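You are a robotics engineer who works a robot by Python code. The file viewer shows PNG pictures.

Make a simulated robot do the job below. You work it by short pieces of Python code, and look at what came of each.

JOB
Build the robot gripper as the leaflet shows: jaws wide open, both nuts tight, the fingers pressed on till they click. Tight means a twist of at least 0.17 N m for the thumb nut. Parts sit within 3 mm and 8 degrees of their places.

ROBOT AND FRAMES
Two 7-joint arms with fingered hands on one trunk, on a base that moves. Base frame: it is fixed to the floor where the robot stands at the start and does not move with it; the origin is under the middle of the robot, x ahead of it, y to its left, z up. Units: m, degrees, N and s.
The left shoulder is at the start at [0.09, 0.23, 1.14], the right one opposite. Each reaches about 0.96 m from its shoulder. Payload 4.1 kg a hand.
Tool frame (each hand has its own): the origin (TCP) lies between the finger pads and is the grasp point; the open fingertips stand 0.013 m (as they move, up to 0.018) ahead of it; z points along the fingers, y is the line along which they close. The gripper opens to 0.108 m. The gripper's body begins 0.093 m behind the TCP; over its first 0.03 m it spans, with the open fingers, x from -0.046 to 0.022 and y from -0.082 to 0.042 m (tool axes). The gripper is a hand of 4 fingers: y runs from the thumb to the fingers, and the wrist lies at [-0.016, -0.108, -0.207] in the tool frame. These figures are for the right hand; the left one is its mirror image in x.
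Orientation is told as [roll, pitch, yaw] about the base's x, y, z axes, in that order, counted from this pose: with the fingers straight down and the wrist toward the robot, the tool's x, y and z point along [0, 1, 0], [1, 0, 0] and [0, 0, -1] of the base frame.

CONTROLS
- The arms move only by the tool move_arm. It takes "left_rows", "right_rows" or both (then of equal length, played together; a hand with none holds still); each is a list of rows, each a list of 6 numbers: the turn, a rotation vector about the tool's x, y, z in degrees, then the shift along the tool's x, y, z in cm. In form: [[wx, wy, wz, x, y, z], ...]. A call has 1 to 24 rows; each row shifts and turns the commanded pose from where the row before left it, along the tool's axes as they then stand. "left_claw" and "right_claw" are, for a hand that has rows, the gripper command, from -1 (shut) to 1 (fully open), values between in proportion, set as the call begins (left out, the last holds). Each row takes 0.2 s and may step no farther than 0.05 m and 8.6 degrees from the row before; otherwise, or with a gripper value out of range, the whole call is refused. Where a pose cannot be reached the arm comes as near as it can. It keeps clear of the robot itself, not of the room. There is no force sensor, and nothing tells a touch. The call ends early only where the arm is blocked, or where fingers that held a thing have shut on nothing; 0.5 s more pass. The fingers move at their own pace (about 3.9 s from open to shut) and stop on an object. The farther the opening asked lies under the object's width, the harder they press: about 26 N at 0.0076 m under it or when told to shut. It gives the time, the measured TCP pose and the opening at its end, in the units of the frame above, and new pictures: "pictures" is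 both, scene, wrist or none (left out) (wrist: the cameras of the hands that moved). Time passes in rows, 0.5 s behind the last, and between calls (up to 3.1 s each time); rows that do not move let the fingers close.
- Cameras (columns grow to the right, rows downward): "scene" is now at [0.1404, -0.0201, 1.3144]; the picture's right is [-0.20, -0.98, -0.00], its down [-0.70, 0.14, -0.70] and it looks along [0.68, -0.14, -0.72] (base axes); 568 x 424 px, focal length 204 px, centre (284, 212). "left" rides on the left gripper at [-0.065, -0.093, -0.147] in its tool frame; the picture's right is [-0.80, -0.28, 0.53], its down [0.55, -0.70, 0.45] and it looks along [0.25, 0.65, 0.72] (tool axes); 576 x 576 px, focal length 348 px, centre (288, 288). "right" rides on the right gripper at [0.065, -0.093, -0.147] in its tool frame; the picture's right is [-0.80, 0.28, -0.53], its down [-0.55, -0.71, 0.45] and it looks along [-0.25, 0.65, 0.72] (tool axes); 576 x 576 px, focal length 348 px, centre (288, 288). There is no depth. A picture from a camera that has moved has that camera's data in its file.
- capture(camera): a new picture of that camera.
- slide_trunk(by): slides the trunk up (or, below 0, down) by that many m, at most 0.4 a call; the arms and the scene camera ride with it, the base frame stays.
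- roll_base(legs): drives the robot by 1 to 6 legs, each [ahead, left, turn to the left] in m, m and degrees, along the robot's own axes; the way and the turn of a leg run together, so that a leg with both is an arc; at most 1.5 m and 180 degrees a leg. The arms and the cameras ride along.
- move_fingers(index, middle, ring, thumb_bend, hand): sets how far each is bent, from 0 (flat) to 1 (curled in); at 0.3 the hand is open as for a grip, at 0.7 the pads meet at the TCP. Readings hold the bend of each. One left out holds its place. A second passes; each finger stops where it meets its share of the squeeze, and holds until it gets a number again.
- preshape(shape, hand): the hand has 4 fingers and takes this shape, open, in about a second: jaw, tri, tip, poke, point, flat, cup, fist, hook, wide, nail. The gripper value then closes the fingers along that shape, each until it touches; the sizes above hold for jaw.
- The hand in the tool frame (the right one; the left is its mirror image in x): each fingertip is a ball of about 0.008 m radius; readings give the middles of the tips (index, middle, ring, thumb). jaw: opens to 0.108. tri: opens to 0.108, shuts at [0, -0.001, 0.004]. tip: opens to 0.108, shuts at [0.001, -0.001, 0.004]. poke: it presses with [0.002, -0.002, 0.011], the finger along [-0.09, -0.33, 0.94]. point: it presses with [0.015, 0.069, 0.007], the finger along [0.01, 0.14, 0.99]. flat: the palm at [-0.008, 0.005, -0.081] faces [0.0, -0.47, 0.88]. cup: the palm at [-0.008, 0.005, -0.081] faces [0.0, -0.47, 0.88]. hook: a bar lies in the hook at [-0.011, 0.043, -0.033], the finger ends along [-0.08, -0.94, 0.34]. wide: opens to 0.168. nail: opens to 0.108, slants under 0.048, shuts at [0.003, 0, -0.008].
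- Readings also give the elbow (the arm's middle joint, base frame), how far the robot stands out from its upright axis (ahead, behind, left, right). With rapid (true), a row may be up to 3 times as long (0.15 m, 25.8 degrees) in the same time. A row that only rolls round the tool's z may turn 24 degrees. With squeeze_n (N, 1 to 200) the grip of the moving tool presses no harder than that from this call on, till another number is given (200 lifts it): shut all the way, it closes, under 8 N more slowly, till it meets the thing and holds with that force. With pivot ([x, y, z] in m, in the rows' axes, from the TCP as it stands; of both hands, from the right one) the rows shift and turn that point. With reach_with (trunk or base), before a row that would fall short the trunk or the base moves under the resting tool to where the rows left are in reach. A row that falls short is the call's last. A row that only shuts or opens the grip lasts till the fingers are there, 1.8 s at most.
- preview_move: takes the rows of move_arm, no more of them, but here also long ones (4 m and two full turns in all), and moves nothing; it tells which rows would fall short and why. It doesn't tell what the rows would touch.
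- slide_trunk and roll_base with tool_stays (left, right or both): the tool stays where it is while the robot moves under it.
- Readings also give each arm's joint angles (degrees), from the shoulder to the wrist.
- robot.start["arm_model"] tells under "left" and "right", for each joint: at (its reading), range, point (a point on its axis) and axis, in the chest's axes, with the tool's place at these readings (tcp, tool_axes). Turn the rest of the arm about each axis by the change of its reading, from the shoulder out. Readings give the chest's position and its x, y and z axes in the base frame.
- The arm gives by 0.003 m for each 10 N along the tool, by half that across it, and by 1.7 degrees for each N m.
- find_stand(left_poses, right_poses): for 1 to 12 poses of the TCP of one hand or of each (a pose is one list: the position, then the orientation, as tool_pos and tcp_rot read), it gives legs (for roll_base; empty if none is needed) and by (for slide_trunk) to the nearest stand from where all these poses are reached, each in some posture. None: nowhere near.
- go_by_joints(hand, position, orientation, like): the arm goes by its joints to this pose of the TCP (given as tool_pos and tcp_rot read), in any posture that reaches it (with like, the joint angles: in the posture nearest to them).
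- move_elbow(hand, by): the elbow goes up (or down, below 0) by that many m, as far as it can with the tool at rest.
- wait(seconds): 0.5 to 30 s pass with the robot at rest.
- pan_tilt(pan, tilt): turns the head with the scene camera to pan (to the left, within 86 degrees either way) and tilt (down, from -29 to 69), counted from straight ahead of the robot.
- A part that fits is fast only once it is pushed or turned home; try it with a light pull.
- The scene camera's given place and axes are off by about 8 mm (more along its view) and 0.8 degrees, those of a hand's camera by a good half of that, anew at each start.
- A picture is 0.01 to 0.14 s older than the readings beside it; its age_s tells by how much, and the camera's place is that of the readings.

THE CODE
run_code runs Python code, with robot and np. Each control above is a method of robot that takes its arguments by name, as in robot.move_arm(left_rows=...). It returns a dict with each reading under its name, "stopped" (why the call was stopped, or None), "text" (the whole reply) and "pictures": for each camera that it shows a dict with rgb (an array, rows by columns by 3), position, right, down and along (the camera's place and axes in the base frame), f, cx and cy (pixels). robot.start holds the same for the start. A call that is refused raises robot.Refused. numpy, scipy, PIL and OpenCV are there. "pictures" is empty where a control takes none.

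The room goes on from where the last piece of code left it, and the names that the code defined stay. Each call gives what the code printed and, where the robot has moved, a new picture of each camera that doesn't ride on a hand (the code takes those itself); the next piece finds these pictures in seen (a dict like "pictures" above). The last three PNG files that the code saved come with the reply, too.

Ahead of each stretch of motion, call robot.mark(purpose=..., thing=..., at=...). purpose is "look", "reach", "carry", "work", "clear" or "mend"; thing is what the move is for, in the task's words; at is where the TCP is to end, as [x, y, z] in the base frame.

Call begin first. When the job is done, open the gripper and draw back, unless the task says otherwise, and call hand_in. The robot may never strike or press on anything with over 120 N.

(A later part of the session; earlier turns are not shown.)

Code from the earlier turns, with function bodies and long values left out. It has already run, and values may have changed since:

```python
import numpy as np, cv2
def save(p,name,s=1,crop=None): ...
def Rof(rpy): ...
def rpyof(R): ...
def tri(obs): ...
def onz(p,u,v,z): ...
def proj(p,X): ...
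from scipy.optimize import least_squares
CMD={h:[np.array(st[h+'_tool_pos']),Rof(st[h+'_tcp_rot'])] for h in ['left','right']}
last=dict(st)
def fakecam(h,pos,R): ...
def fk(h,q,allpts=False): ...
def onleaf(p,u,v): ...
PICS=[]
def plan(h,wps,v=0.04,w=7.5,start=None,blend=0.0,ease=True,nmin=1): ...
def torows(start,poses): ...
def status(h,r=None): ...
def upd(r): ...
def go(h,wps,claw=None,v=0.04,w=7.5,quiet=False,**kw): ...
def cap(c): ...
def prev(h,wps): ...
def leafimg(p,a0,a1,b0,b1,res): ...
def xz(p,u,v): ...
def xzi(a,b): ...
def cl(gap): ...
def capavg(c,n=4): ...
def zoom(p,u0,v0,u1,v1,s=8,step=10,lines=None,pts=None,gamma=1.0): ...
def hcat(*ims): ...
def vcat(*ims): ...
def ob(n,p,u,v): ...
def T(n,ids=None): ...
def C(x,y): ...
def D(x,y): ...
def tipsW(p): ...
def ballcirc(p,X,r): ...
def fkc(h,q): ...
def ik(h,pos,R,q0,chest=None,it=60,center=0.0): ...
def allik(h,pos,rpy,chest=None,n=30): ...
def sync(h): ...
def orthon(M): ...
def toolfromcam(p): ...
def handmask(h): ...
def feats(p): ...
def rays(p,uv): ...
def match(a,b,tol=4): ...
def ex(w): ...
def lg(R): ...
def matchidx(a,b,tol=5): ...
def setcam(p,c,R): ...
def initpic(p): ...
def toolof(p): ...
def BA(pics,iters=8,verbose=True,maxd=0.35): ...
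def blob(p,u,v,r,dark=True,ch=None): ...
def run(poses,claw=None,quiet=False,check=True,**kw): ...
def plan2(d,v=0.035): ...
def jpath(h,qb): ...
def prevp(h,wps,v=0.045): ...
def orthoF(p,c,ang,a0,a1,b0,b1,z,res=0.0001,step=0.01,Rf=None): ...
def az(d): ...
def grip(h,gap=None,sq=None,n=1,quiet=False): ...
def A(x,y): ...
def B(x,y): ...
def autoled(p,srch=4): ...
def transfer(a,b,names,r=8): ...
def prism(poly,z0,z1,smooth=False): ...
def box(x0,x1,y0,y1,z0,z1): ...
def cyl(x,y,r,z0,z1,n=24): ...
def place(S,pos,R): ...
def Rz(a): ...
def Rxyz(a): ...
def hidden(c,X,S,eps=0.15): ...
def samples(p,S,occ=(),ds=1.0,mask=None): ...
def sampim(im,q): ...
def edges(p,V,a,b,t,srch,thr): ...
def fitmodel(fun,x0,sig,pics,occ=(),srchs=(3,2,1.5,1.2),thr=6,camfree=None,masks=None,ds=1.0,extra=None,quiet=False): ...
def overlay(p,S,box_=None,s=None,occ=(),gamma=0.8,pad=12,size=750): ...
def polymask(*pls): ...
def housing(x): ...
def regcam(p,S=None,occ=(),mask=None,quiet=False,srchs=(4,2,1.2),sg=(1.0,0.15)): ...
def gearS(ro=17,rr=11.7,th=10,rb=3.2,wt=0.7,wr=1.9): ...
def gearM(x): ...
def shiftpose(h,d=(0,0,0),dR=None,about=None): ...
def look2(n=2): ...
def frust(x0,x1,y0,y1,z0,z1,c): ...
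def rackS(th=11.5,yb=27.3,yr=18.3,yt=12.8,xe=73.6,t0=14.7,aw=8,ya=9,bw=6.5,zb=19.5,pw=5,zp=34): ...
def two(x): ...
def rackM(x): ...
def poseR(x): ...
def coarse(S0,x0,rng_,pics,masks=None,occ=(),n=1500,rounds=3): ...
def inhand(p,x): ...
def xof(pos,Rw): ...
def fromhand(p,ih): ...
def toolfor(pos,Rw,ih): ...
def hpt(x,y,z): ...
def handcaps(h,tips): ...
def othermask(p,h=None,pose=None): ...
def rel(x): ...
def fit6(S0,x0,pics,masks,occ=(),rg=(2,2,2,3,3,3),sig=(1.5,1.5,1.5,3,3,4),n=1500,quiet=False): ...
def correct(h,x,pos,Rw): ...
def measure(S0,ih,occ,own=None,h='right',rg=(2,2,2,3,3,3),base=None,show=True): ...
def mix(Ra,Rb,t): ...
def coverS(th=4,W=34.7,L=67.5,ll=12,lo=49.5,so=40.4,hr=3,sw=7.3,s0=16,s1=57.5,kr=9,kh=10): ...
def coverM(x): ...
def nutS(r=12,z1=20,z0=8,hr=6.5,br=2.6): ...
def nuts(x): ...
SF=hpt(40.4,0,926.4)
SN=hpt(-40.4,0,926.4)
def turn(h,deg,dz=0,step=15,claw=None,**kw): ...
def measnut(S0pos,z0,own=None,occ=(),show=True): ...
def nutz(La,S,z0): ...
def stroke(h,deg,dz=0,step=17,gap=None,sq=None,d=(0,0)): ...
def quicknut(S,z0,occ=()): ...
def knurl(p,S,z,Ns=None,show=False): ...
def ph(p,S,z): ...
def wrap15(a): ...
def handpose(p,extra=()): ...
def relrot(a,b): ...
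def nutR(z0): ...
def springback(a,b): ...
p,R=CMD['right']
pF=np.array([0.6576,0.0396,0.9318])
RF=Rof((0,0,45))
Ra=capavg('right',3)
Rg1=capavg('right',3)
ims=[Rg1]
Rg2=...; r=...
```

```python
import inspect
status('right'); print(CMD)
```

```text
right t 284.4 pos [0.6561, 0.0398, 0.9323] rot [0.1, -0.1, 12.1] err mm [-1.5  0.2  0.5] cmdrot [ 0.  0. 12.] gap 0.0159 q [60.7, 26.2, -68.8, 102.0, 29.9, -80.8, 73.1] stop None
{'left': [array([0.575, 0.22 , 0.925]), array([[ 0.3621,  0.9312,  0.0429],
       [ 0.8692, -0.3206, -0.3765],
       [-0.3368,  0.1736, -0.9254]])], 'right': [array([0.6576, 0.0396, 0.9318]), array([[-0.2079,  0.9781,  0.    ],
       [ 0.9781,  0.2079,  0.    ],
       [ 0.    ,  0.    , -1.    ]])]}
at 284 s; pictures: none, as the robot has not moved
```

```python
T={'FA':(0.635,-0.395,0.875),'FB':(0.502,-0.303,0.875),'P1':(0.505,-0.115,0.86),'P2':(0.61,-0.445,0.86)}
for k,v in T.items():
    o=[]
    for p in PICS:
        d=np.array(v)-p['position']
        if d@p['along']<=0: continue
        uv=proj(p,np.array([v]))[0]
        if 20<uv[0]<556 and 20<uv[1]<(556 if p['cam']!='scene' else 404): o.append((round(float(d@p['along']/p['f']*1000),2),p['id'],p['cam'][0],uv.round().astype(int).tolist()))
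    print(k,sorted(o)[:14])
print({n:globals()[n]['id'] for n in ['R0p','R1','R3','R8','R13','R15','R16','L0']})
```

```text
FA [(0.42, 61, 'r', [178, 315]), (0.45, 105, 'r', [43, 238]), (0.47, 59, 'r', [163, 339]), (0.63, 23, 'r', [407, 403]), (0.66, 24, 'r', [390, 408]), (0.66, 25, 'r', [390, 408]), (0.67, 21, 'r', [383, 411]), (0.73, 38, 'r', [325, 281]), (0.76, 39, 'r', [314, 293]), (0.78, 36, 'r', [308, 303]), (0.92, 6, 'r', [254, 371]), (0.93, 5, 'r', [252, 372]), (1.03, 8, 'r', [221, 321]), (1.31, 125, 'r', [545, 390])]
FB [(0.38, 38, 'r', [336, 547]), (0.4, 39, 'r', [315, 555]), (0.54, 59, 'r', [21, 81]), (0.61, 6, 'r', [46, 464]), (0.63, 5, 'r', [47, 462]), (0.73, 8, 'r', [28, 368]), (0.74, 23, 'r', [294, 197]), (0.77, 24, 'r', [283, 208]), (0.77, 25, 'r', [283, 208]), (0.79, 21, 'r', [280, 215]), (0.99, 125, 'r', [553, 511]), (1.09, 126, 'r', [535, 441]), (1.18, 1, 'r', [29, 282]), (1.18, 127, 'r', [514, 379])]
P1 [(0.77, 125, 'r', [413, 512]), (0.83, 126, 'r', [416, 469]), (0.87, 73, 'r', [445, 495]), (0.88, 127, 'r', [414, 427]), (0.89, 91, 'r', [452, 461]), (0.89, 96, 'r', [443, 458]), (0.9, 97, 'r', [449, 460]), (0.93, 59, 'r', [175, 31]), (0.93, 128, 'r', [404, 389]), (0.93, 129, 'r', [403, 388]), (0.95, 68, 'r', [442, 425]), (0.95, 112, 'r', [400, 384]), (1.0, 0, 'l', [519, 459]), (1.15, 23, 'r', [343, 133])]
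P2 [(0.34, 61, 'r', [31, 410]), (0.39, 59, 'r', [32, 426]), (0.55, 23, 'r', [343, 463]), (0.57, 24, 'r', [327, 466]), (0.57, 25, 'r', [327, 466]), (0.59, 21, 'r', [321, 467]), (0.82, 38, 'r', [371, 315]), (0.85, 39, 'r', [360, 325]), (0.86, 36, 'r', [354, 334]), (0.93, 6, 'r', [278, 427]), (0.95, 5, 'r', [275, 428]), (1.03, 8, 'r', [241, 374]), (1.48, 126, 'r', [531, 351]), (1.51, 1, 'r', [176, 288])]
{'R0p': 1, 'R1': 6, 'R3': 8, 'R8': 21, 'R13': 36, 'R15': 59, 'R16': 105, 'L0': 0}
at 284 s; pictures: none, as the robot has not moved
```

```python
def crop(p,X,rad=0.045,size=480,gamma=1.0):
    d=(np.array(X)-p['position'])@p['along'];uv=proj(p,np.array([X]))[0];r=int(rad/d*p['f'])
    im=zoom(p,int(uv[0])-r,int(uv[1])-r,int(uv[0])+r,int(uv[1])+r,size/(2*r),step=20,gamma=gamma)
    im=cv2.resize(im,(size,size));cv2.putText(im,str(p['id']),(size-60,size-10),0,0.8,(255,255,0),2);return im
for i in [61,105,59,23,24,38,39,36,6,8,125,126,127,21,73,91,128,0,112,68]: initpic(PICS[i])
save(vcat(hcat(*[crop(PICS[i],T['FA'],size=560) for i in [61,105,59]]),hcat(*[crop(PICS[i],T['FA'],size=560) for i in [23,38,6]])),'a')
save(vcat(hcat(*[crop(PICS[i],T['FB'],size=560) for i in [38,59,6]]),hcat(*[crop(PICS[i],T['FB'],size=560) for i in [23,125,127]])),'b')
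save(vcat(hcat(*[crop(PICS[i],T['P2'],0.025) for i in [61,59,23,38]]),hcat(*[crop(PICS[i],T['P1'],0.025) for i in [125,73,59,23]])),'c')
```

```text
at 284 s; pictures: a.png, b.png, c.png
```

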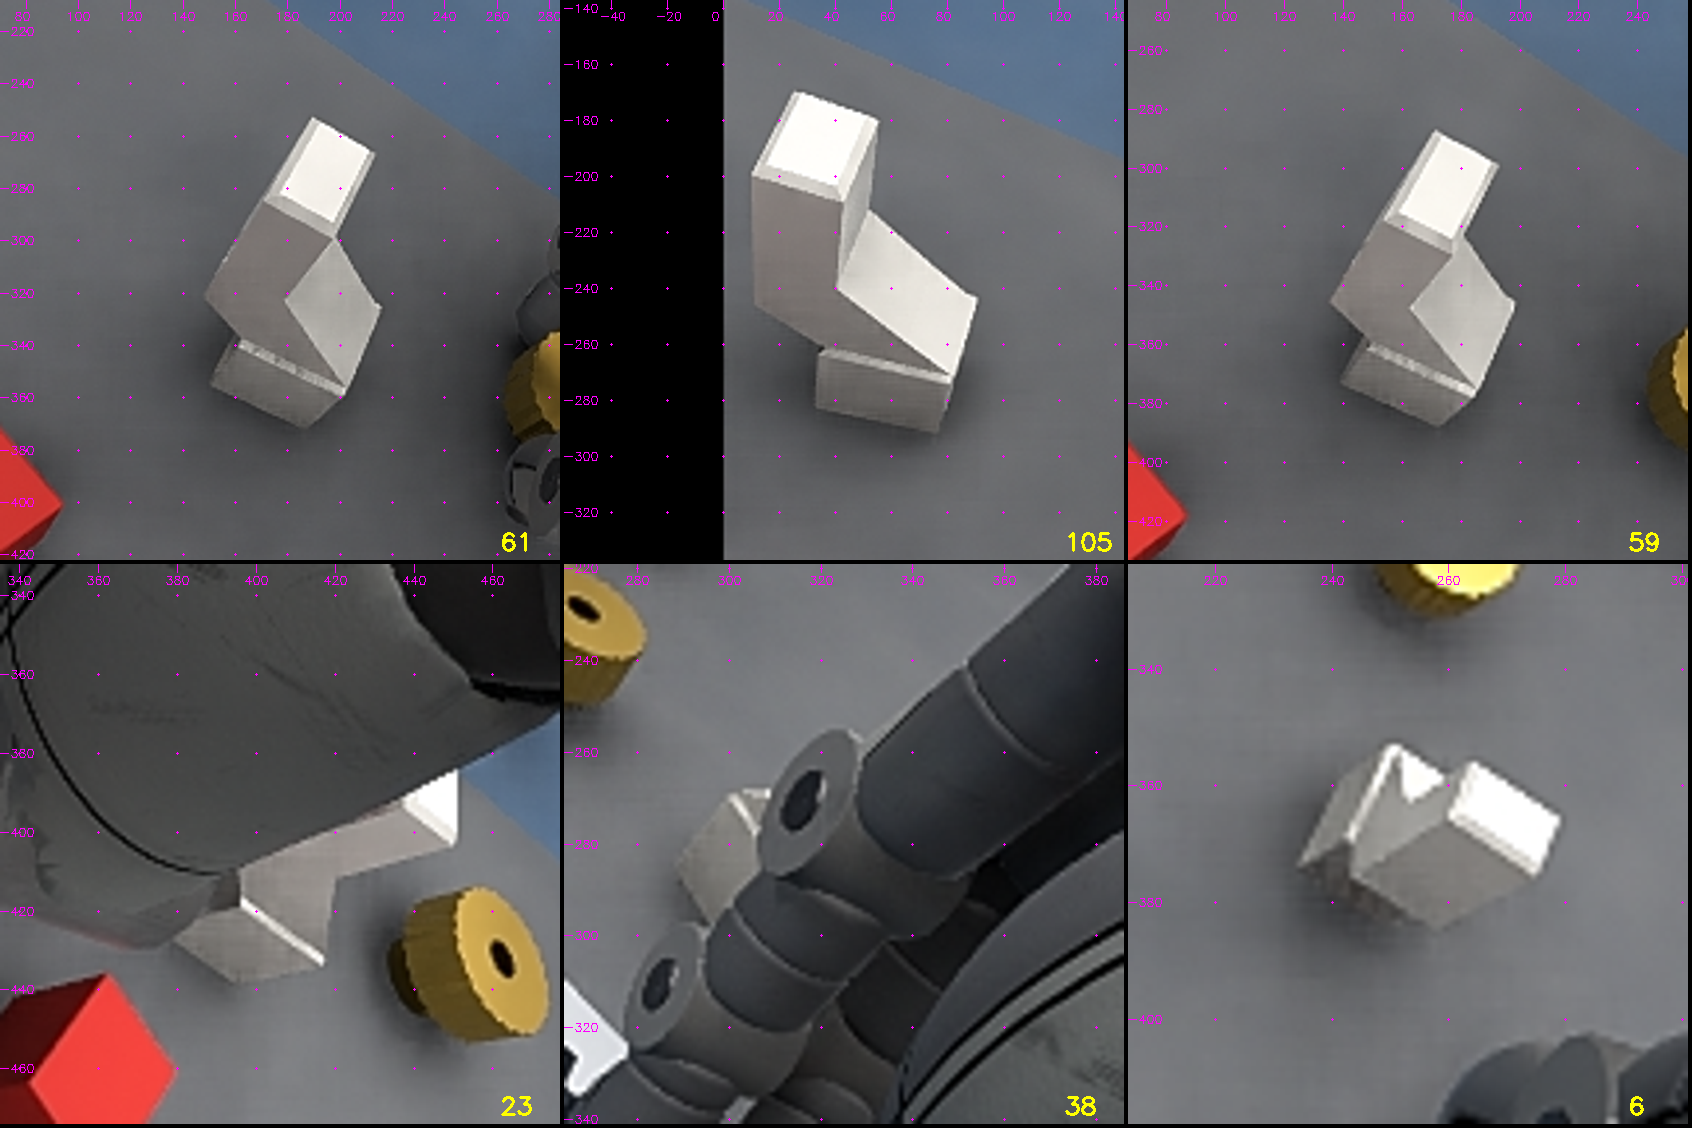

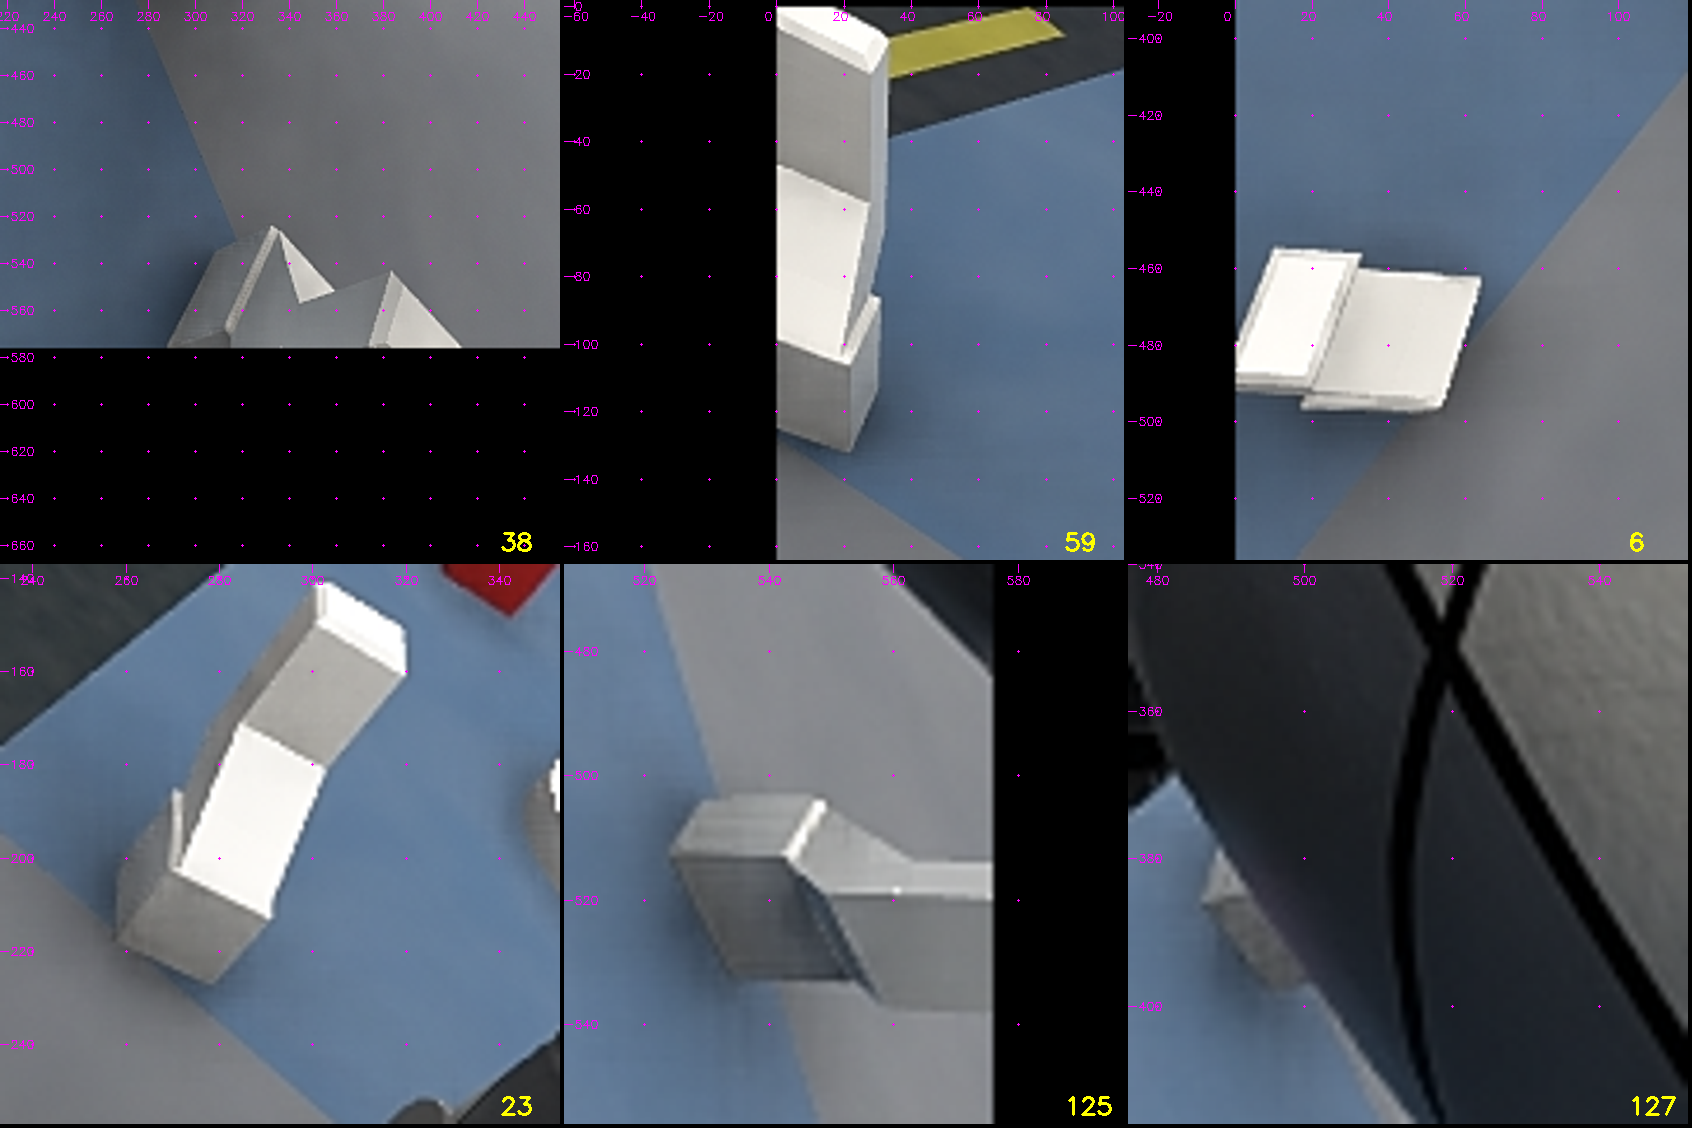

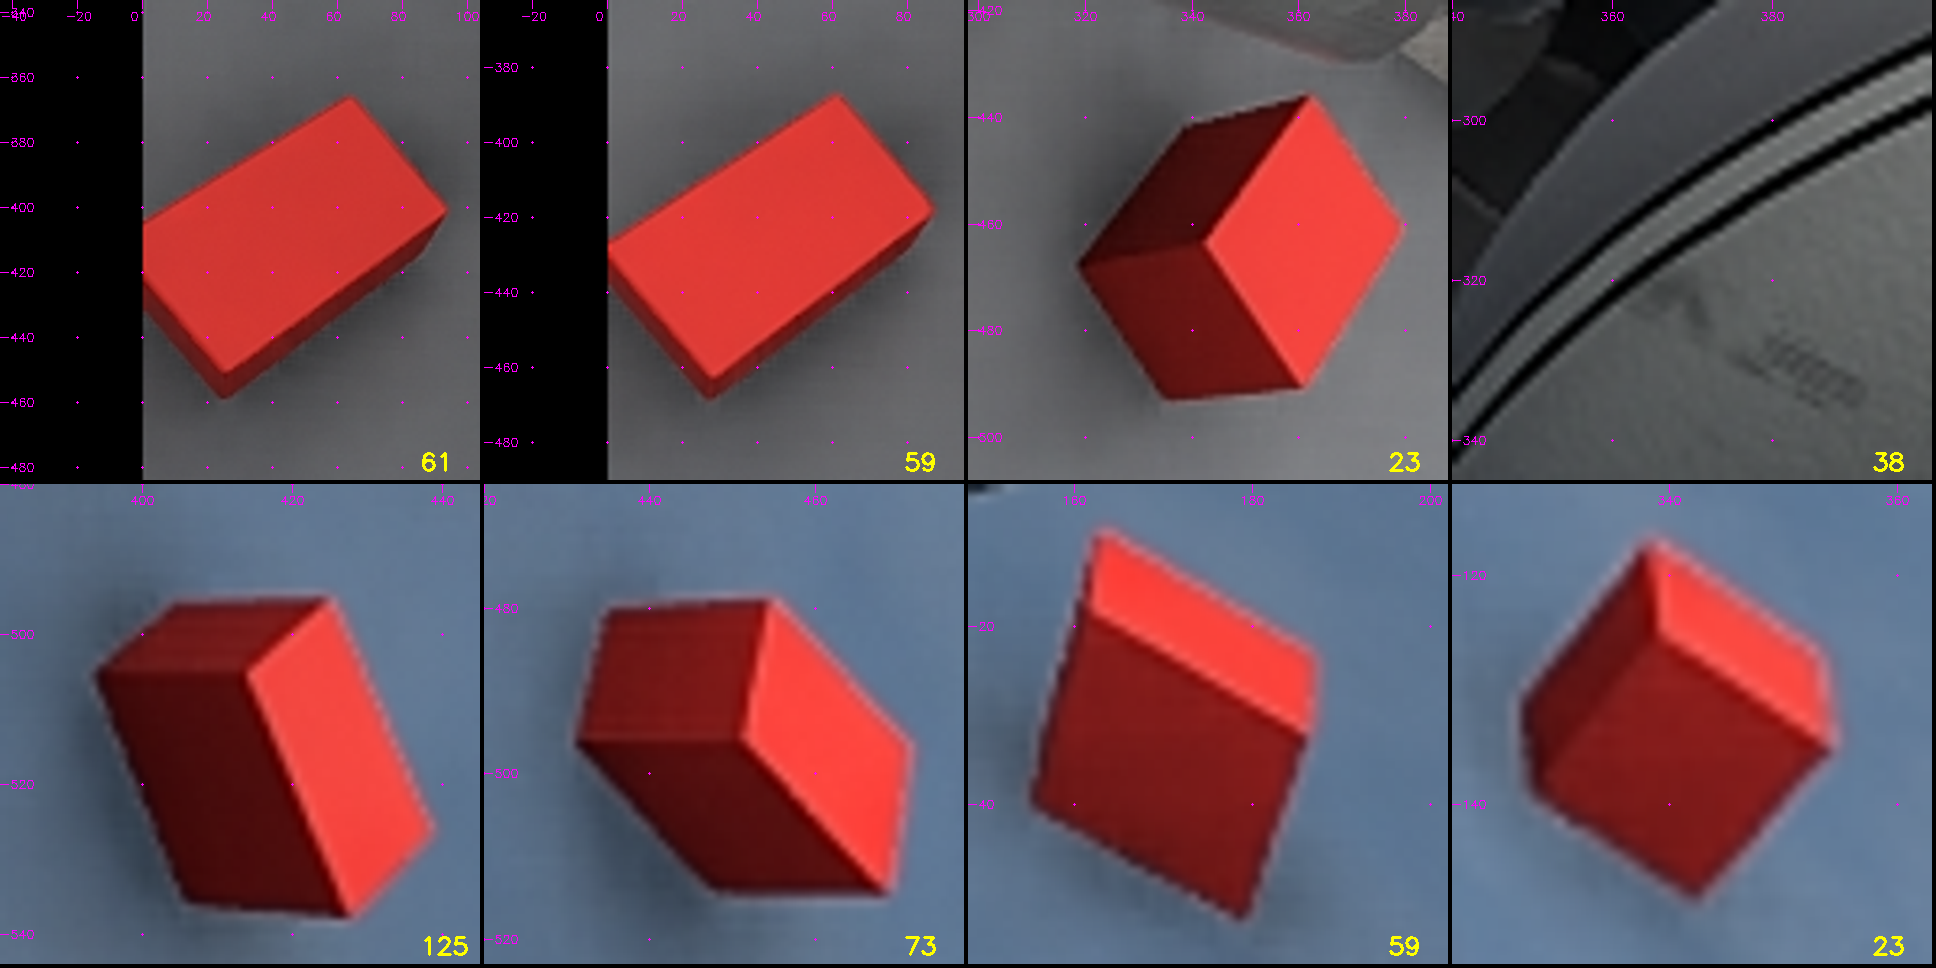

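```python
def fingerS(d):
    bx,by,hb,hs,t0,t1,w,H,c,s0,s1=d
    sl=box(s0,s1,-w,w,hb,hs);sl['V'][4:,0]=[t0,t1,t1,t0]
    return [box(-bx,bx,-by,by,0,hb),sl,box(t0,t1,-w,w,hs,H-c),frust(t0,t1,-w,w,H-c,H,c)]
def fpts(d):
    bx,by,hb,hs,t0,t1,w,H,c,s0,s1=d
    return np.array([[bx,by,0],[-bx,by,0],[-bx,by,hb],[t1,w,hs],[t0,w,hs],[t1,w,H-c],[t0,w,H-c],[t0,-w,H-c],[-bx,-by,hb]])
o105=np.array([[33.1,282],[76.9,291],[81.1,272.4],[11.4,245.4],[40.9,239.7],[10.3,198.8],[42.7,208.4],[55.2,180.3],[90.4,243.3]])
o61=np.array([[151.3,355],[186.9,371.5],[201.3,358.5],[149,321.5],[179.7,322.6],[171.4,284.4],[197.9,298.2],[213.4,266.9],[215.7,324.9]])
def rs(x):
    d=np.r_[x[3:11],1,-x[3],x[3]];X=(fpts(d)@Rz(x[2]).T+[x[0],x[1],849.2])/1000
    return np.r_[(proj(PICS[105],X)-o105).ravel(),(proj(PICS[61],X)-o61).ravel()]
s=least_squares(rs,[640,-395,180,9,10,17,35,9,19,9,56]);print(s.x.round(1),np.abs(s.fun).mean())
d0=np.r_[s.x[3:11],1,-s.x[3],s.x[3]]
pa=[PICS[i] for i in [61,105,59,6,8]]
xx=fitmodel(lambda x:place(fingerS(x[3:]),[x[0],x[1],849.2],Rz(x[2])),np.r_[s.x[:3],d0],[2,2,3]+[1.5]*11,pa,camfree=[(0.5,0.08)]*5,srchs=(3,2,1.5,1.2))
FD=xx[3:];FS=fingerS(FD);xFA=np.r_[xx[:2],849.2,0,0,xx[2]]
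save(hcat(*[overlay(p,place(FS,xFA[:3],poseR(xFA)),size=650) for p in pa[:4]]),'a')
p=PICS[23]
def uv23(X,Y): return (260+(X-127)/4.66,160+(Y-671)/4.66)
print(onz(p,uv23(213,984),0.8492) if 0 else '')
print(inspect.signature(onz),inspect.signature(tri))
```

```text
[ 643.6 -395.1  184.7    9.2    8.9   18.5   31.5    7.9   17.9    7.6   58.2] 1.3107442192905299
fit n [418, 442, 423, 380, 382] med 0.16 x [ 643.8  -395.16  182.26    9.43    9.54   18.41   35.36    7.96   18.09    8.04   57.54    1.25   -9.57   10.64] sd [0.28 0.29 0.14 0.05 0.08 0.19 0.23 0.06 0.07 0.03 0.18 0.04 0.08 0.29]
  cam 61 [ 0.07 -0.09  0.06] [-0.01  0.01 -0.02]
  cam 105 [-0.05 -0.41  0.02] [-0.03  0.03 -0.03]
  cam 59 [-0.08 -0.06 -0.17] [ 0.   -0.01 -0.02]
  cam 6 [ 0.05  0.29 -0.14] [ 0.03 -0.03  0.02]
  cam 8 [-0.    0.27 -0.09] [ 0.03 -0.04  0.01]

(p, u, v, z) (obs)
at 284 s; pictures: a.png
```

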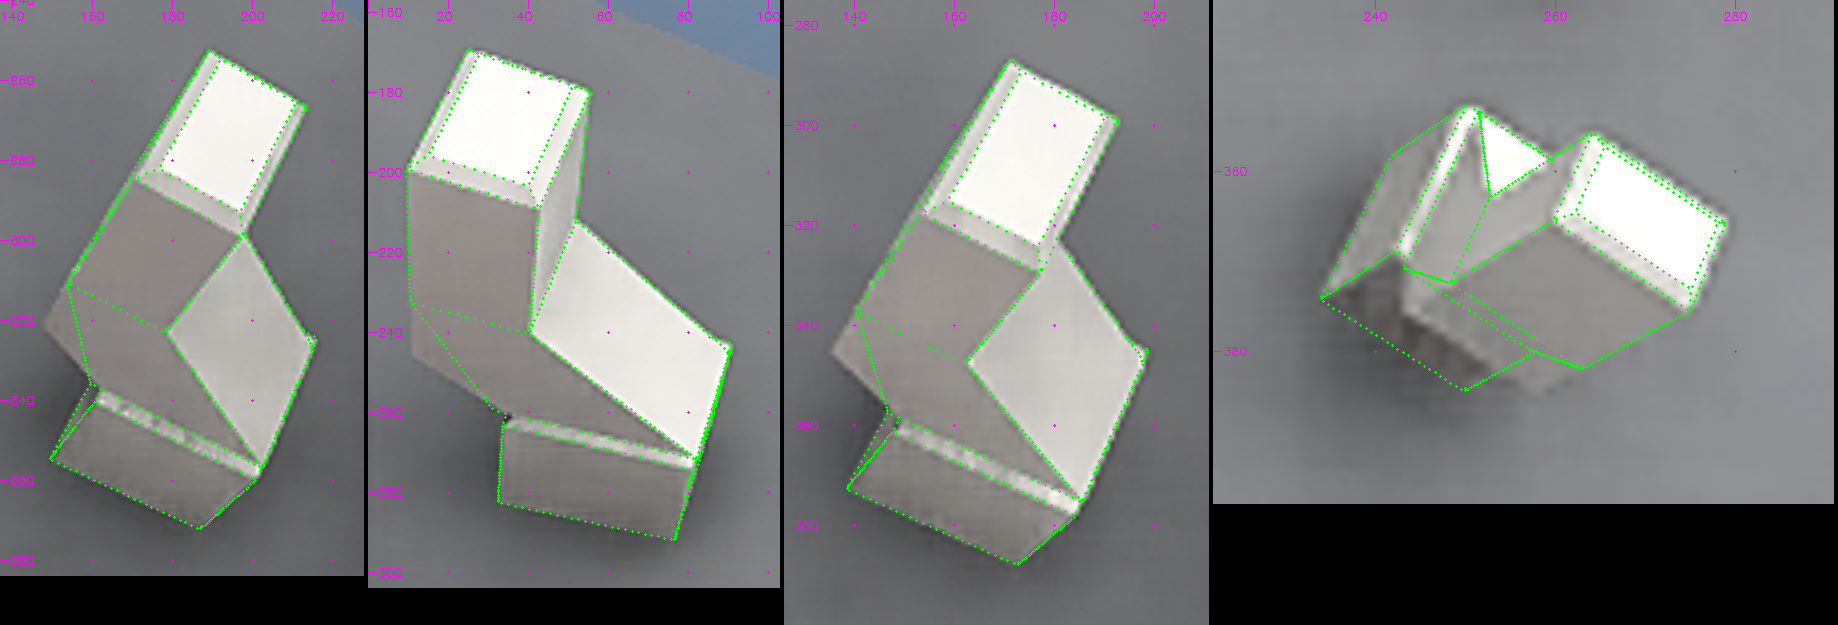

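```python
def fingerS(d):
    bx,by,hb,hs,t0,t1,w,H,c,hs2=d
    sl=box(-bx,bx,-w,w,hb,hs);sl['V'][4:,0]=[t0,t1,t1,t0];sl['V'][4:,2]=[hs,hs2,hs2,hs];sl['E']=[e for e in sl['E'] if e not in [(4,5),(6,7),(1,2),(3,0)]]
    tp=box(t0,t1,-w,w,hs,H-c);tp['V'][:4,2]=[hs,hs2,hs2,hs];tp['E']=tp['E'][8:]
    return [box(-bx,bx,-by,by,0,hb),sl,tp,frust(t0,t1,-w,w,H-c,H,c)]
d0=[9.5,9.5,18.4,35.4,8,18,8,57.5,1.25,27.5]
xx=fitmodel(lambda x:place(fingerS(x[3:]),[x[0],x[1],849.2],Rz(x[2])),np.r_[xFA[[0,1,5]],d0],[2,2,3]+[1]*10,pa,srchs=(3,2,1.5,1.2))
FD=xx[3:];FS=fingerS(FD);xFA=np.r_[xx[:2],849.2,0,0,xx[2]]
p=PICS[23]
a=onz(p,*uv23(213,984),0.8492)*1000;b=onz(p,*uv23(118,940),0.8492)*1000;print(a,b)
e=(b-a)/np.linalg.norm(b-a);lean=np.array([e[1],-e[0],0]);c=(a+b)/2+lean*9.5;yw=np.degrees(np.arctan2(lean[1],lean[0]));print(c,yw)
pb=[PICS[i] for i in [23,59,6,125,38,8]]
xx=fitmodel(lambda x:place(fingerS(x[3:]),[x[0],x[1],849.2],Rz(x[2])),np.r_[c[:2],yw,FD],[2,2,3]+[0.3]*10,pb,camfree=[(0.5,0.08)]*6,srchs=(4,3,2,1.5,1.2))
xFB=np.r_[xx[:2],849.2,0,0,xx[2]];FDb=xx[3:]
save(hcat(*[overlay(p,place(FS,xFB[:3],poseR(xFB)),size=600) for p in pb[:4]]),'a')
# pads
def padS(d): return [box(-d[0],d[0],-d[1],d[1],0,d[2])]
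q=np.array([onz(PICS[23],u,v,0.869) for u,v in [(362.3,436),(380,460),(361,491),(342,463.5)]])*1000;print(q,np.linalg.norm(q-np.roll(q,1,0),axis=1))
q1=np.array([onz(PICS[125],u,v,0.869) for u,v in [(425,495),(439,526),(427.5,538),(413.7,505.5)]])*1000;print(q1,np.linalg.norm(q1-np.roll(q1,1,0),axis=1))
```

```text
fit n [351, 372, 357, 305, 308] med 0.16 x [ 643.8  -395.16  182.26    9.43    9.54   18.4    35.49    7.96   18.06    8.04   57.58    1.22   25.58] sd [0.04 0.04 0.13 0.04 0.05 0.12 0.16 0.05 0.05 0.03 0.08 0.04 0.24]
[ 507.7912 -309.3211  849.2   ] [ 491.0125 -316.4756  849.2   ]
[ 495.6757 -304.1596  849.2   ] 113.09342980137716
fit n [349, 230, 272, 227, 90, 245] med 0.16 x [ 495.79 -305.88  113.39    9.5     9.43   18.28   35.64    7.91   18.04    8.09   57.51    1.21   25.55] sd [0.27 0.31 0.17 0.1  0.05 0.13 0.16 0.11 0.14 0.04 0.14 0.06 0.22]
  cam 23 [ 0.13 -0.26 -0.41] [-0.06 -0.02 -0.02]
  cam 59 [-0.07  0.06  0.27] [0.02 0.02 0.01]
  cam 6 [ 0.15 -0.06 -0.  ] [0.01 0.02 0.  ]
  cam 125 [-0.13  0.31 -0.6 ] [-0.02 -0.11  0.1 ]
  cam 38 [-0.21  0.14  0.06] [0.02 0.   0.02]
  cam 8 [ 0.13 -0.09 -0.08] [0.01 0.02 0.  ]
[[ 611.437  -430.3005  869.    ]
 [ 626.4653 -435.9552  869.    ]
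 [ 617.6594 -456.8563  869.    ]
 [ 602.5725 -450.643   869.    ]] [22.1901 16.0569 22.6803 16.3162]
[[ 516.067  -119.0668  869.    ]
 [ 495.8912 -128.5714  869.    ]
 [ 489.2633 -112.9641  869.    ]
 [ 509.3843 -104.0124  869.    ]] [16.471  22.3024 16.9563 22.0224]
at 284 s; pictures: a.png
```

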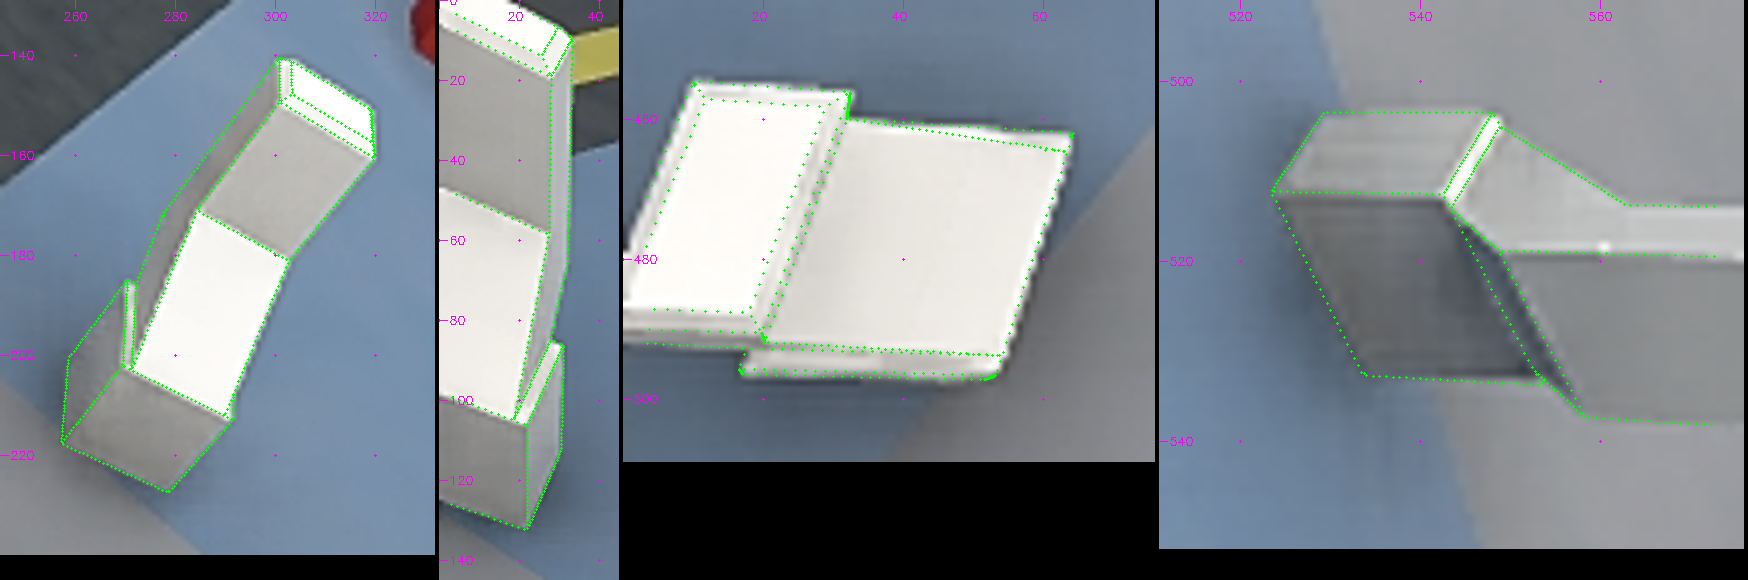

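```python
FD=np.array([9.5,9.5,18.3,35.5,8,18,8,57.5,1.2,25.5]);FS=fingerS(FD)
p2=[PICS[i] for i in [61,59,23,6,8]];p1=[PICS[i] for i in [125,126,73,59,23,91]]
x2=fitmodel(lambda x:place(padS(x[3:]),[x[0],x[1],849.2],Rz(x[2])),np.r_[q.mean(0)[:2],-22.5,8.2,11.2,20],[2,2,3,1,1,2],p2,camfree=[(0.4,0.06)]*5,srchs=(4,3,2,1.5,1.2))
x1=fitmodel(lambda x:place(padS(x[3:]),[x[0],x[1],849.2],Rz(x[2])),np.r_[q1.mean(0)[:2],114,8.2,11.2,20],[2,2,3,1,1,2],p1,camfree=[(0.4,0.06)]*6,srchs=(4,3,2,1.5,1.2))
xP1=np.r_[x1[:2],849.2,0,0,x1[2]];xP2=np.r_[x2[:2],849.2,0,0,x2[2]]
save(hcat(*[overlay(p,place(padS(x2[3:]),xP2[:3],poseR(xP2)),size=450) for p in p2[:3]],*[overlay(p,place(padS(x1[3:]),xP1[:3],poseR(xP1)),size=450) for p in p1[:1]]),'a')
# leaflet pictures
o=[]
for p in PICS:
    v=np.array([0.78,0.04,1.2]);d=v-p['position']
    if d@p['along']<=0: continue
    uv=proj(p,v[None])[0]
    if 0<uv[0]<570 and 0<uv[1]<570: o.append((round(float(d@p['along']/p['f']*1000),2),p['id'],p['cam'][0],uv.round().astype(int).tolist()))
print(sorted(o)[:10])
import os;print(os.listdir('.'))
```

```text
fit n [120, 133, 164, 41, 136] med 0.14 x [ 614.09 -443.87  -23.04    8.02   11.08   20.74] sd [0.23 0.23 0.21 0.03 0.04 0.2 ]
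  cam 61 [0.04 0.15 0.14] [0.02 0.01 0.01]
  cam 59 [0.13 0.01 0.01] [0.01 0.01 0.  ]
  cam 23 [0.13 0.05 0.05] [-0.    0.01 -0.  ]
  cam 6 [-0.36 -0.22 -0.07] [-0.06  0.   -0.  ]
  cam 8 [0.08 0.03 0.02] [0.01 0.   0.  ]
fit n [162, 162, 162, 161, 161, 163] med 0.12 x [ 502.81 -116.09  113.31    8.19   11.08   20.3 ] sd [0.24 0.37 0.32 0.07 0.05 0.11]
  cam 125 [ 0.08 -0.08  0.09] [ 0.01  0.01 -0.01]
  cam 126 [-0.47  0.15 -0.07] [-0.06  0.    0.02]
  cam 73 [ 0.25  0.01 -0.17] [ 0.03 -0.03  0.01]
  cam 59 [0.08 0.32 0.43] [0.05 0.05 0.05]
  cam 23 [-0.09  0.17  0.4 ] [0.07 0.03 0.  ]
  cam 91 [ 0.15 -0.57  0.65] [ 0.07  0.08 -0.07]
[(0.92, 0, 'l', [120, 192]), (0.94, 3, 'l', [424, 165]), (2.51, 2, 's', [210, 68]), (2.52, 4, 's', [211, 68])]
['now.json', '.link', '.new', 'a.png', '.mark', 'c.png', 'scene.png', '.shown', 'printed.txt', 'left.png', 'pics', 'b.png', 'right.png']
at 284 s; pictures: a.png
```

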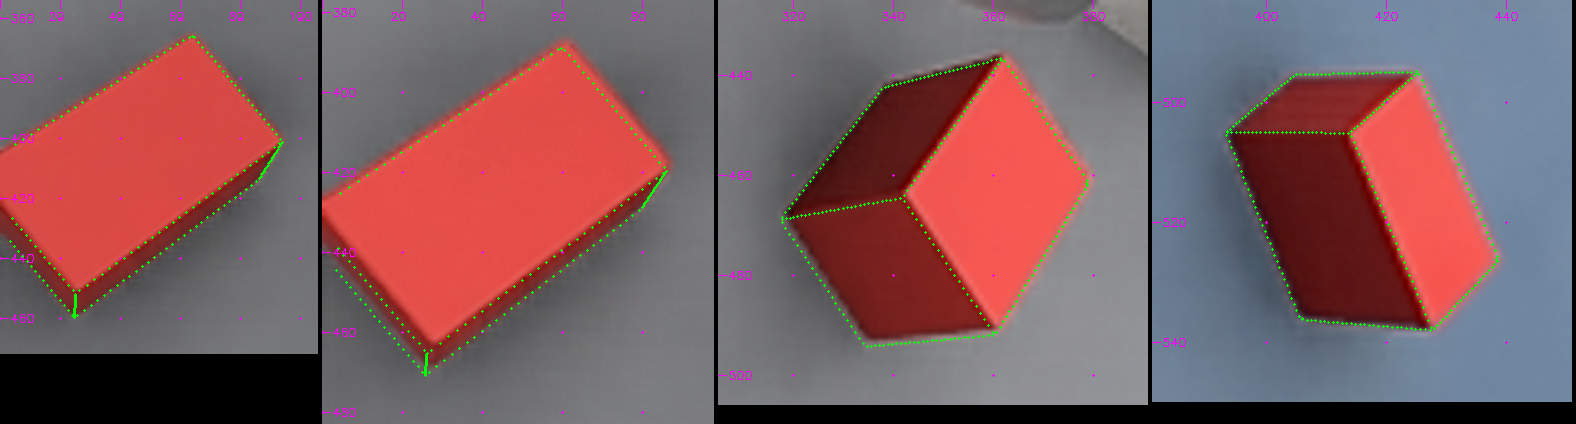

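```python
print([ (j['range']) for j in robot.start['arm_model']['right']['joints']] if 'joints' in robot.start['arm_model']['right'] else robot.start['arm_model']['right'])
print(last['right_fingertips'])
for i in [6,23,38,59,61,105]: print(i,PICS[i]['meas'][0],np.round(rpyof(PICS[i]['meas'][1])),PICS[i]['tips'].tolist())
robot.mark(purpose='clear',thing='far thumb nut',at=[0.657,0.04,0.96])
grip('right',0.027)
Ra,La=look2(2)
for p in (Ra,La): initpic(p)
springback(Rg2,Ra)
save(hcat(Ra['rgb'],La['rgb']),'a',1.6)
```

```text
{'at': [-5.7, 91.57, 56.8, 121.89, 99.49, -100.86, 32.8], 'range': [[-66.0, 170.0], [-23.0, 147.0], [-147.0, 147.0], [2.0, 144.0], [-164.0, 164.0], [-115.0, 115.0], [-172.0, 172.0]], 'point': [[0.0666, -0.1634, 0.0008], [0.0644, -0.237, 0.0011], [0.0614, -0.3517, 0.0046], [0.0738, -0.6193, 0.0375], [0.1408, -0.5895, 0.1198], [0.2907, -0.5243, 0.2869], [0.324, -0.5245, 0.2432]], 'axis': [[-0.0009, -0.9547, 0.2975], [-0.9953, 0.0295, 0.0918], [-0.0268, -0.9992, 0.0306], [-0.7822, 0.0401, 0.6217], [0.5426, 0.5341, 0.6483], [0.4309, -0.8395, 0.3309], [0.6058, -0.0026, -0.7956]], 'slides': [False, False, False, False, False, False, False], 'tcp': [0.4, -0.5088, 0.0805], 'tool_axes': [[0.0001, 1.0, -0.0032], [1.0, -0.0001, 0.0051], [0.0051, -0.0032, -1.0]]}
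[[0.0097, 0.0129, 0.0038], [-0.011, 0.0136, 0.0034], [-0.0281, -0.0038, -0.0717], [0.0006, -0.0173, 0.0024]]
6 [ 0.5783 -0.3688  1.0121] [-0. -0.  5.] [[0.0095, 0.0322, 0.0055], [-0.0105, 0.0322, 0.0047], [-0.0267, -0.0082, -0.06], [-0.0024, -0.033, 0.0031]]
23 [ 0.5491 -0.4236  0.8816] [ 0. -2. 96.] [[0.0094, 0.0089, 0.0038], [-0.0099, 0.0085, 0.0054], [-0.0271, -0.0071, -0.0662], [0.0012, -0.0113, 0.0032]]
38 [ 0.5794 -0.3251  0.8799] [  6. -13. -42.] [[0.0093, 0.0056, 0.0038], [-0.01, 0.0093, 0.0042], [-0.0273, -0.0052, -0.0715], [0.0003, -0.0091, 0.0035]]
59 [ 0.6952 -0.3786  0.8916] [ 0. -1. 88.] [[0.01, 0.027, 0.0056], [-0.0086, 0.0271, 0.004], [-0.0264, -0.0085, -0.0597], [-0.0017, -0.028, 0.0032]]
61 [ 0.6961 -0.3797  0.8667] [ 0. -1. 88.] [[0.01, 0.0145, 0.0049], [-0.0091, 0.0139, 0.0038], [-0.027, -0.0086, -0.0648], [-0.0005, -0.0183, 0.0037]]
105 [ 0.7555 -0.4334  0.8927] [-0. -1. 70.] [[0.0094, 0.0247, 0.004], [-0.0095, 0.0242, 0.0044], [-0.027, -0.0075, -0.0594], [-0.0022, -0.0256, 0.0029]]
right t 285.7 pos [0.6566, 0.0387, 0.9312] rot [-0.1, -0.2, 12.1] err mm [-1.  -0.9 -0.6] cmdrot [ 0.  0. 12.] gap 0.0273 q [60.8, 26.1, -68.8, 101.9, 29.9, -81.0, 73.1] stop None
[[0.0098, 0.0202, 0.0038], [-0.0105, 0.0198, 0.0051], [-0.0271, -0.007, -0.0668], [-0.0011, -0.0222, 0.0029]] [0.61, 0.61, 1.0, 0.6]
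8 [-0.1565 -0.0278 -0.1973] [ 1.1321 -0.9996 -0.4487]
at 286 s; pictures: scene, a.png
```

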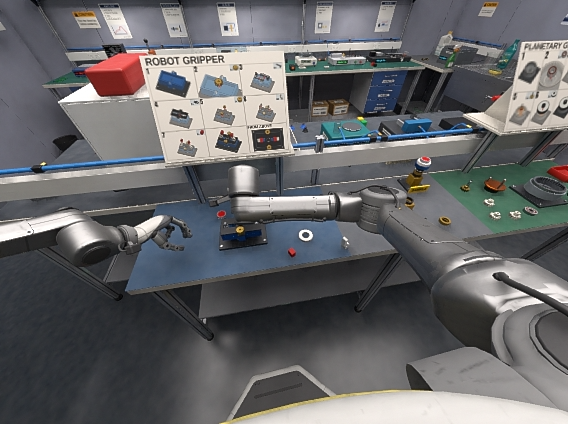

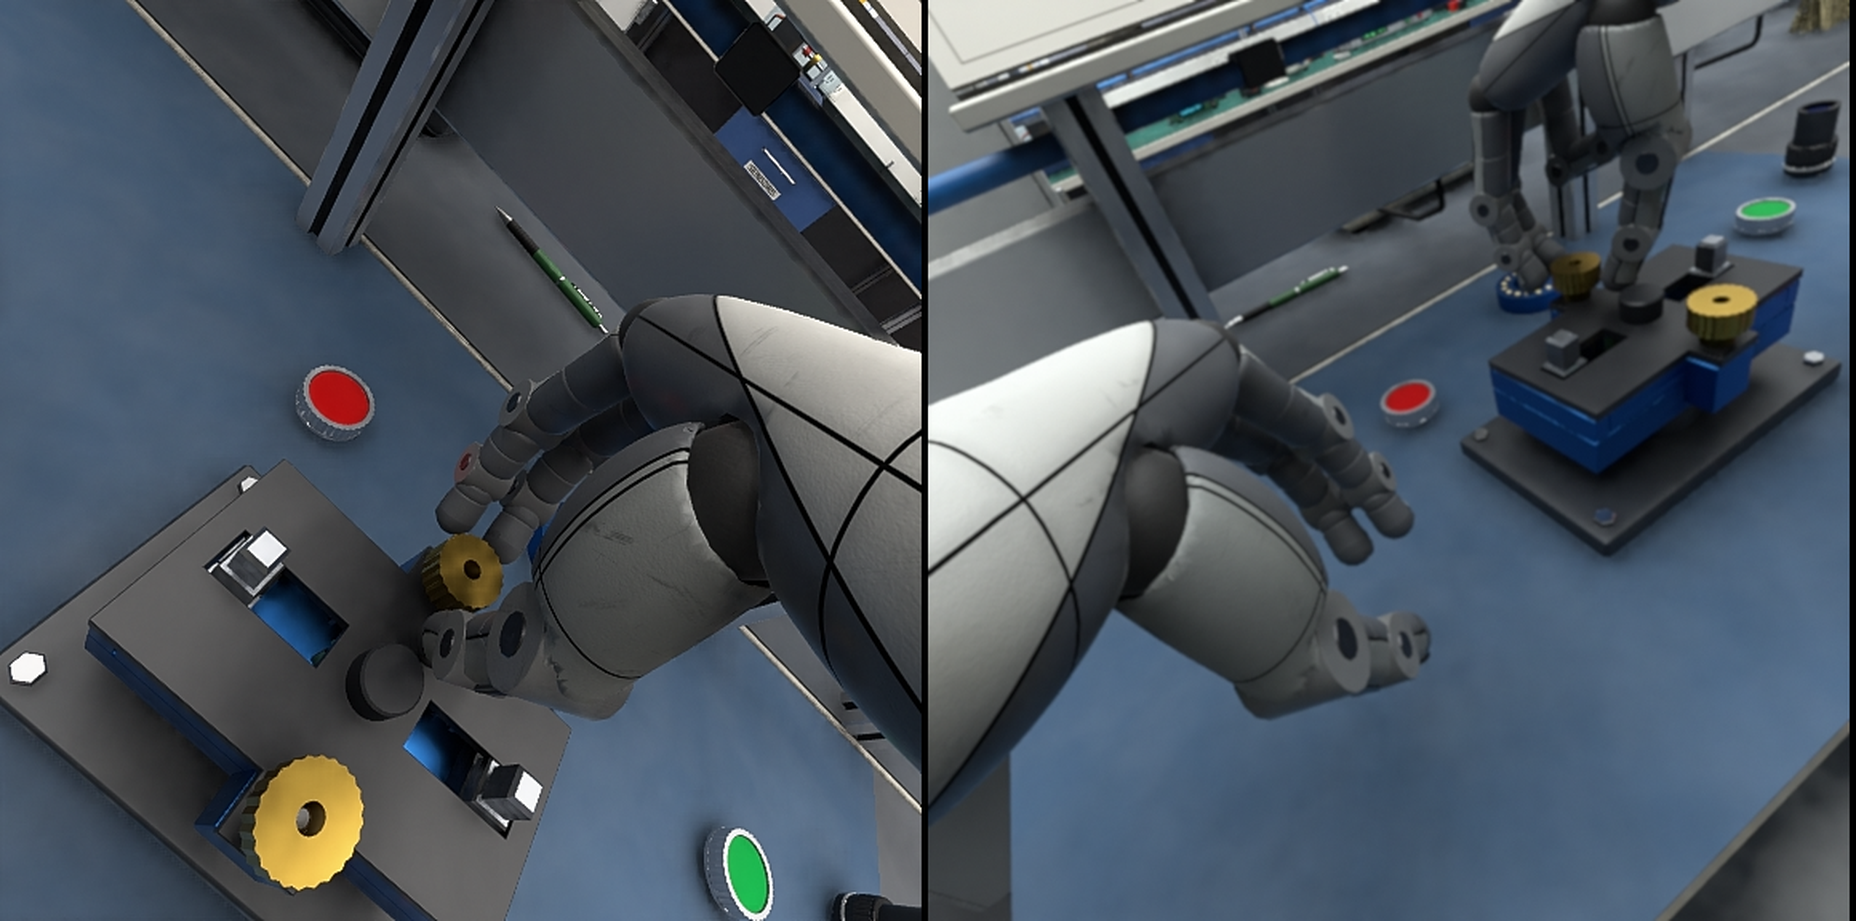

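```python
Ro2=capavg('right',6);initpic(Ro2)
print(Rg2['id'],Rg2['meas'][0],rpyof(Rg2['meas'][1]),Rg2['tips'],rpyof(Rg2['cmd'][1]))
for p in PICS[-22:]:
    if p['cam']=='right': print(p['id'],p['meas'][0],np.round(rpyof(p['meas'][1]),2),np.round(rpyof(p['cmd'][1]),1),p['tips'][[0,1,3]].ravel())
d=np.clip(128+2*(Rg2['rgb'].astype(int)-Ro2['rgb']),0,255).astype(np.uint8)
save(hcat(Rg2['rgb'],d),'a',1.6)
```

```text
135 [0.6561 0.0398 0.9323] [ 0.1 -0.1 12.1] [[ 0.0097  0.0129  0.0038]
 [-0.011   0.0136  0.0034]
 [-0.0281 -0.0038 -0.0717]
 [ 0.0006 -0.0173  0.0024]] [ 0.  0. 12.]
117 [0.5763 0.0406 0.9367] [  0.   -0.1 135.2] [  0.   0. 135.] [ 0.0103  0.0196  0.0039 -0.01    0.021   0.0041 -0.0009 -0.0207  0.0024]
118 [0.576  0.0411 0.9336] [  0.2   0.  135.4] [  0.   0. 135.] [ 0.0085  0.0201  0.0039 -0.0089  0.0202  0.0046 -0.0012 -0.0209  0.0026]
119 [0.5763 0.0421 0.9346] [  0.3   0.1 135.3] [  0.   0. 135.] [ 0.0101  0.0207  0.0044 -0.0103  0.0198  0.0033 -0.0011 -0.0213  0.003 ]
120 [0.577  0.042  0.9343] [  0.1   0.  135.6] [  0.   0. 135.] [ 0.0098  0.0199  0.0048 -0.0093  0.0198  0.0044 -0.0004 -0.0207  0.0033]
121 [0.5754 0.0412 0.9346] [-0.2  0.1  0.6] [0. 0. 0.] [ 0.0097  0.015   0.0035 -0.0101  0.0156  0.004   0.0008 -0.0174  0.0023]
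122 [0.5761 0.0428 0.9337] [-0.2  0.1 -9.3] [  0.   0. -10.] [ 0.0097  0.015   0.0035 -0.0101  0.0156  0.004   0.0008 -0.0174  0.0023]
124 [0.5748 0.0424 0.9336] [-0.2  0.1 -9.5] [  0.   0. -10.] [ 0.0097  0.015   0.0035 -0.0119  0.0153  0.0037 -0.0002 -0.0155  0.0018]
125 [0.5752 0.042  0.9337] [ -0.    0.3 -20.2] [  0.   0. -21.] [ 0.0107  0.0137  0.004  -0.0103  0.014   0.0041 -0.0002 -0.016   0.0033]
126 [0.5759 0.0417 0.934 ] [ -0.1   0.  -31.1] [  0.   0. -32.] [ 0.0107  0.0137  0.0035 -0.0103  0.014   0.0041 -0.0002 -0.016   0.0033]
127 [0.5755 0.0415 0.9341] [ -0.1   0.1 -41.9] [  0.   0. -43.] [ 0.0112  0.0152  0.0041 -0.0105  0.0133  0.0034 -0.0002 -0.016   0.0033]
128 [0.5767 0.0418 0.9344] [ -0.1   0.2 -53.2] [  0.   0. -54.] [ 0.011   0.0135  0.0039 -0.0111  0.0144  0.004  -0.0002 -0.016   0.0033]
129 [0.5767 0.0419 0.9334] [ -0.2   0.2 -53.7] [  0.   0. -54.] [ 0.0104  0.0217  0.0043 -0.0105  0.022   0.0035 -0.0006 -0.0216  0.0025]
131 [0.6567 0.0379 0.9328] [ 0.   0.3 45. ] [ 0.  0. 45.] [ 0.0104  0.0217  0.0043 -0.0093  0.0223  0.0037 -0.0006 -0.0216  0.0025]
132 [0.6568 0.0383 0.9323] [ 0.   0.2 44.9] [ 0.  0. 45.] [ 0.0103  0.0139  0.0036 -0.0087  0.0136  0.0043 -0.0009 -0.0181  0.003 ]
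133 [0.6561 0.0398 0.9321] [-0.2  0.  34.3] [ 0.  0. 34.] [ 0.0102  0.0125  0.004  -0.0102  0.014   0.0034  0.     -0.0187  0.0021]
134 [0.6565 0.0397 0.932 ] [ 0.   0.1 23.4] [ 0.  0. 23.] [ 0.0092  0.0133  0.0037 -0.011   0.0136  0.0034  0.     -0.0187  0.0021]
135 [0.6561 0.0398 0.9323] [ 0.1 -0.1 12.1] [ 0.  0. 12.] [ 0.0097  0.0129  0.0038 -0.011   0.0136  0.0034  0.0006 -0.0173  0.0024]
136 [0.6566 0.0387 0.9312] [-0.1 -0.2 12.1] [ 0.  0. 12.] [ 0.0098  0.0202  0.0038 -0.0105  0.0198  0.0051 -0.0011 -0.0222  0.0029]
138 [0.6566 0.0387 0.9312] [-0.1 -0.2 12.1] [ 0.  0. 12.] [ 0.0098  0.0202  0.0038 -0.0105  0.0198  0.0051 -0.0011 -0.0222  0.0029]
at 286 s; pictures: a.png
```

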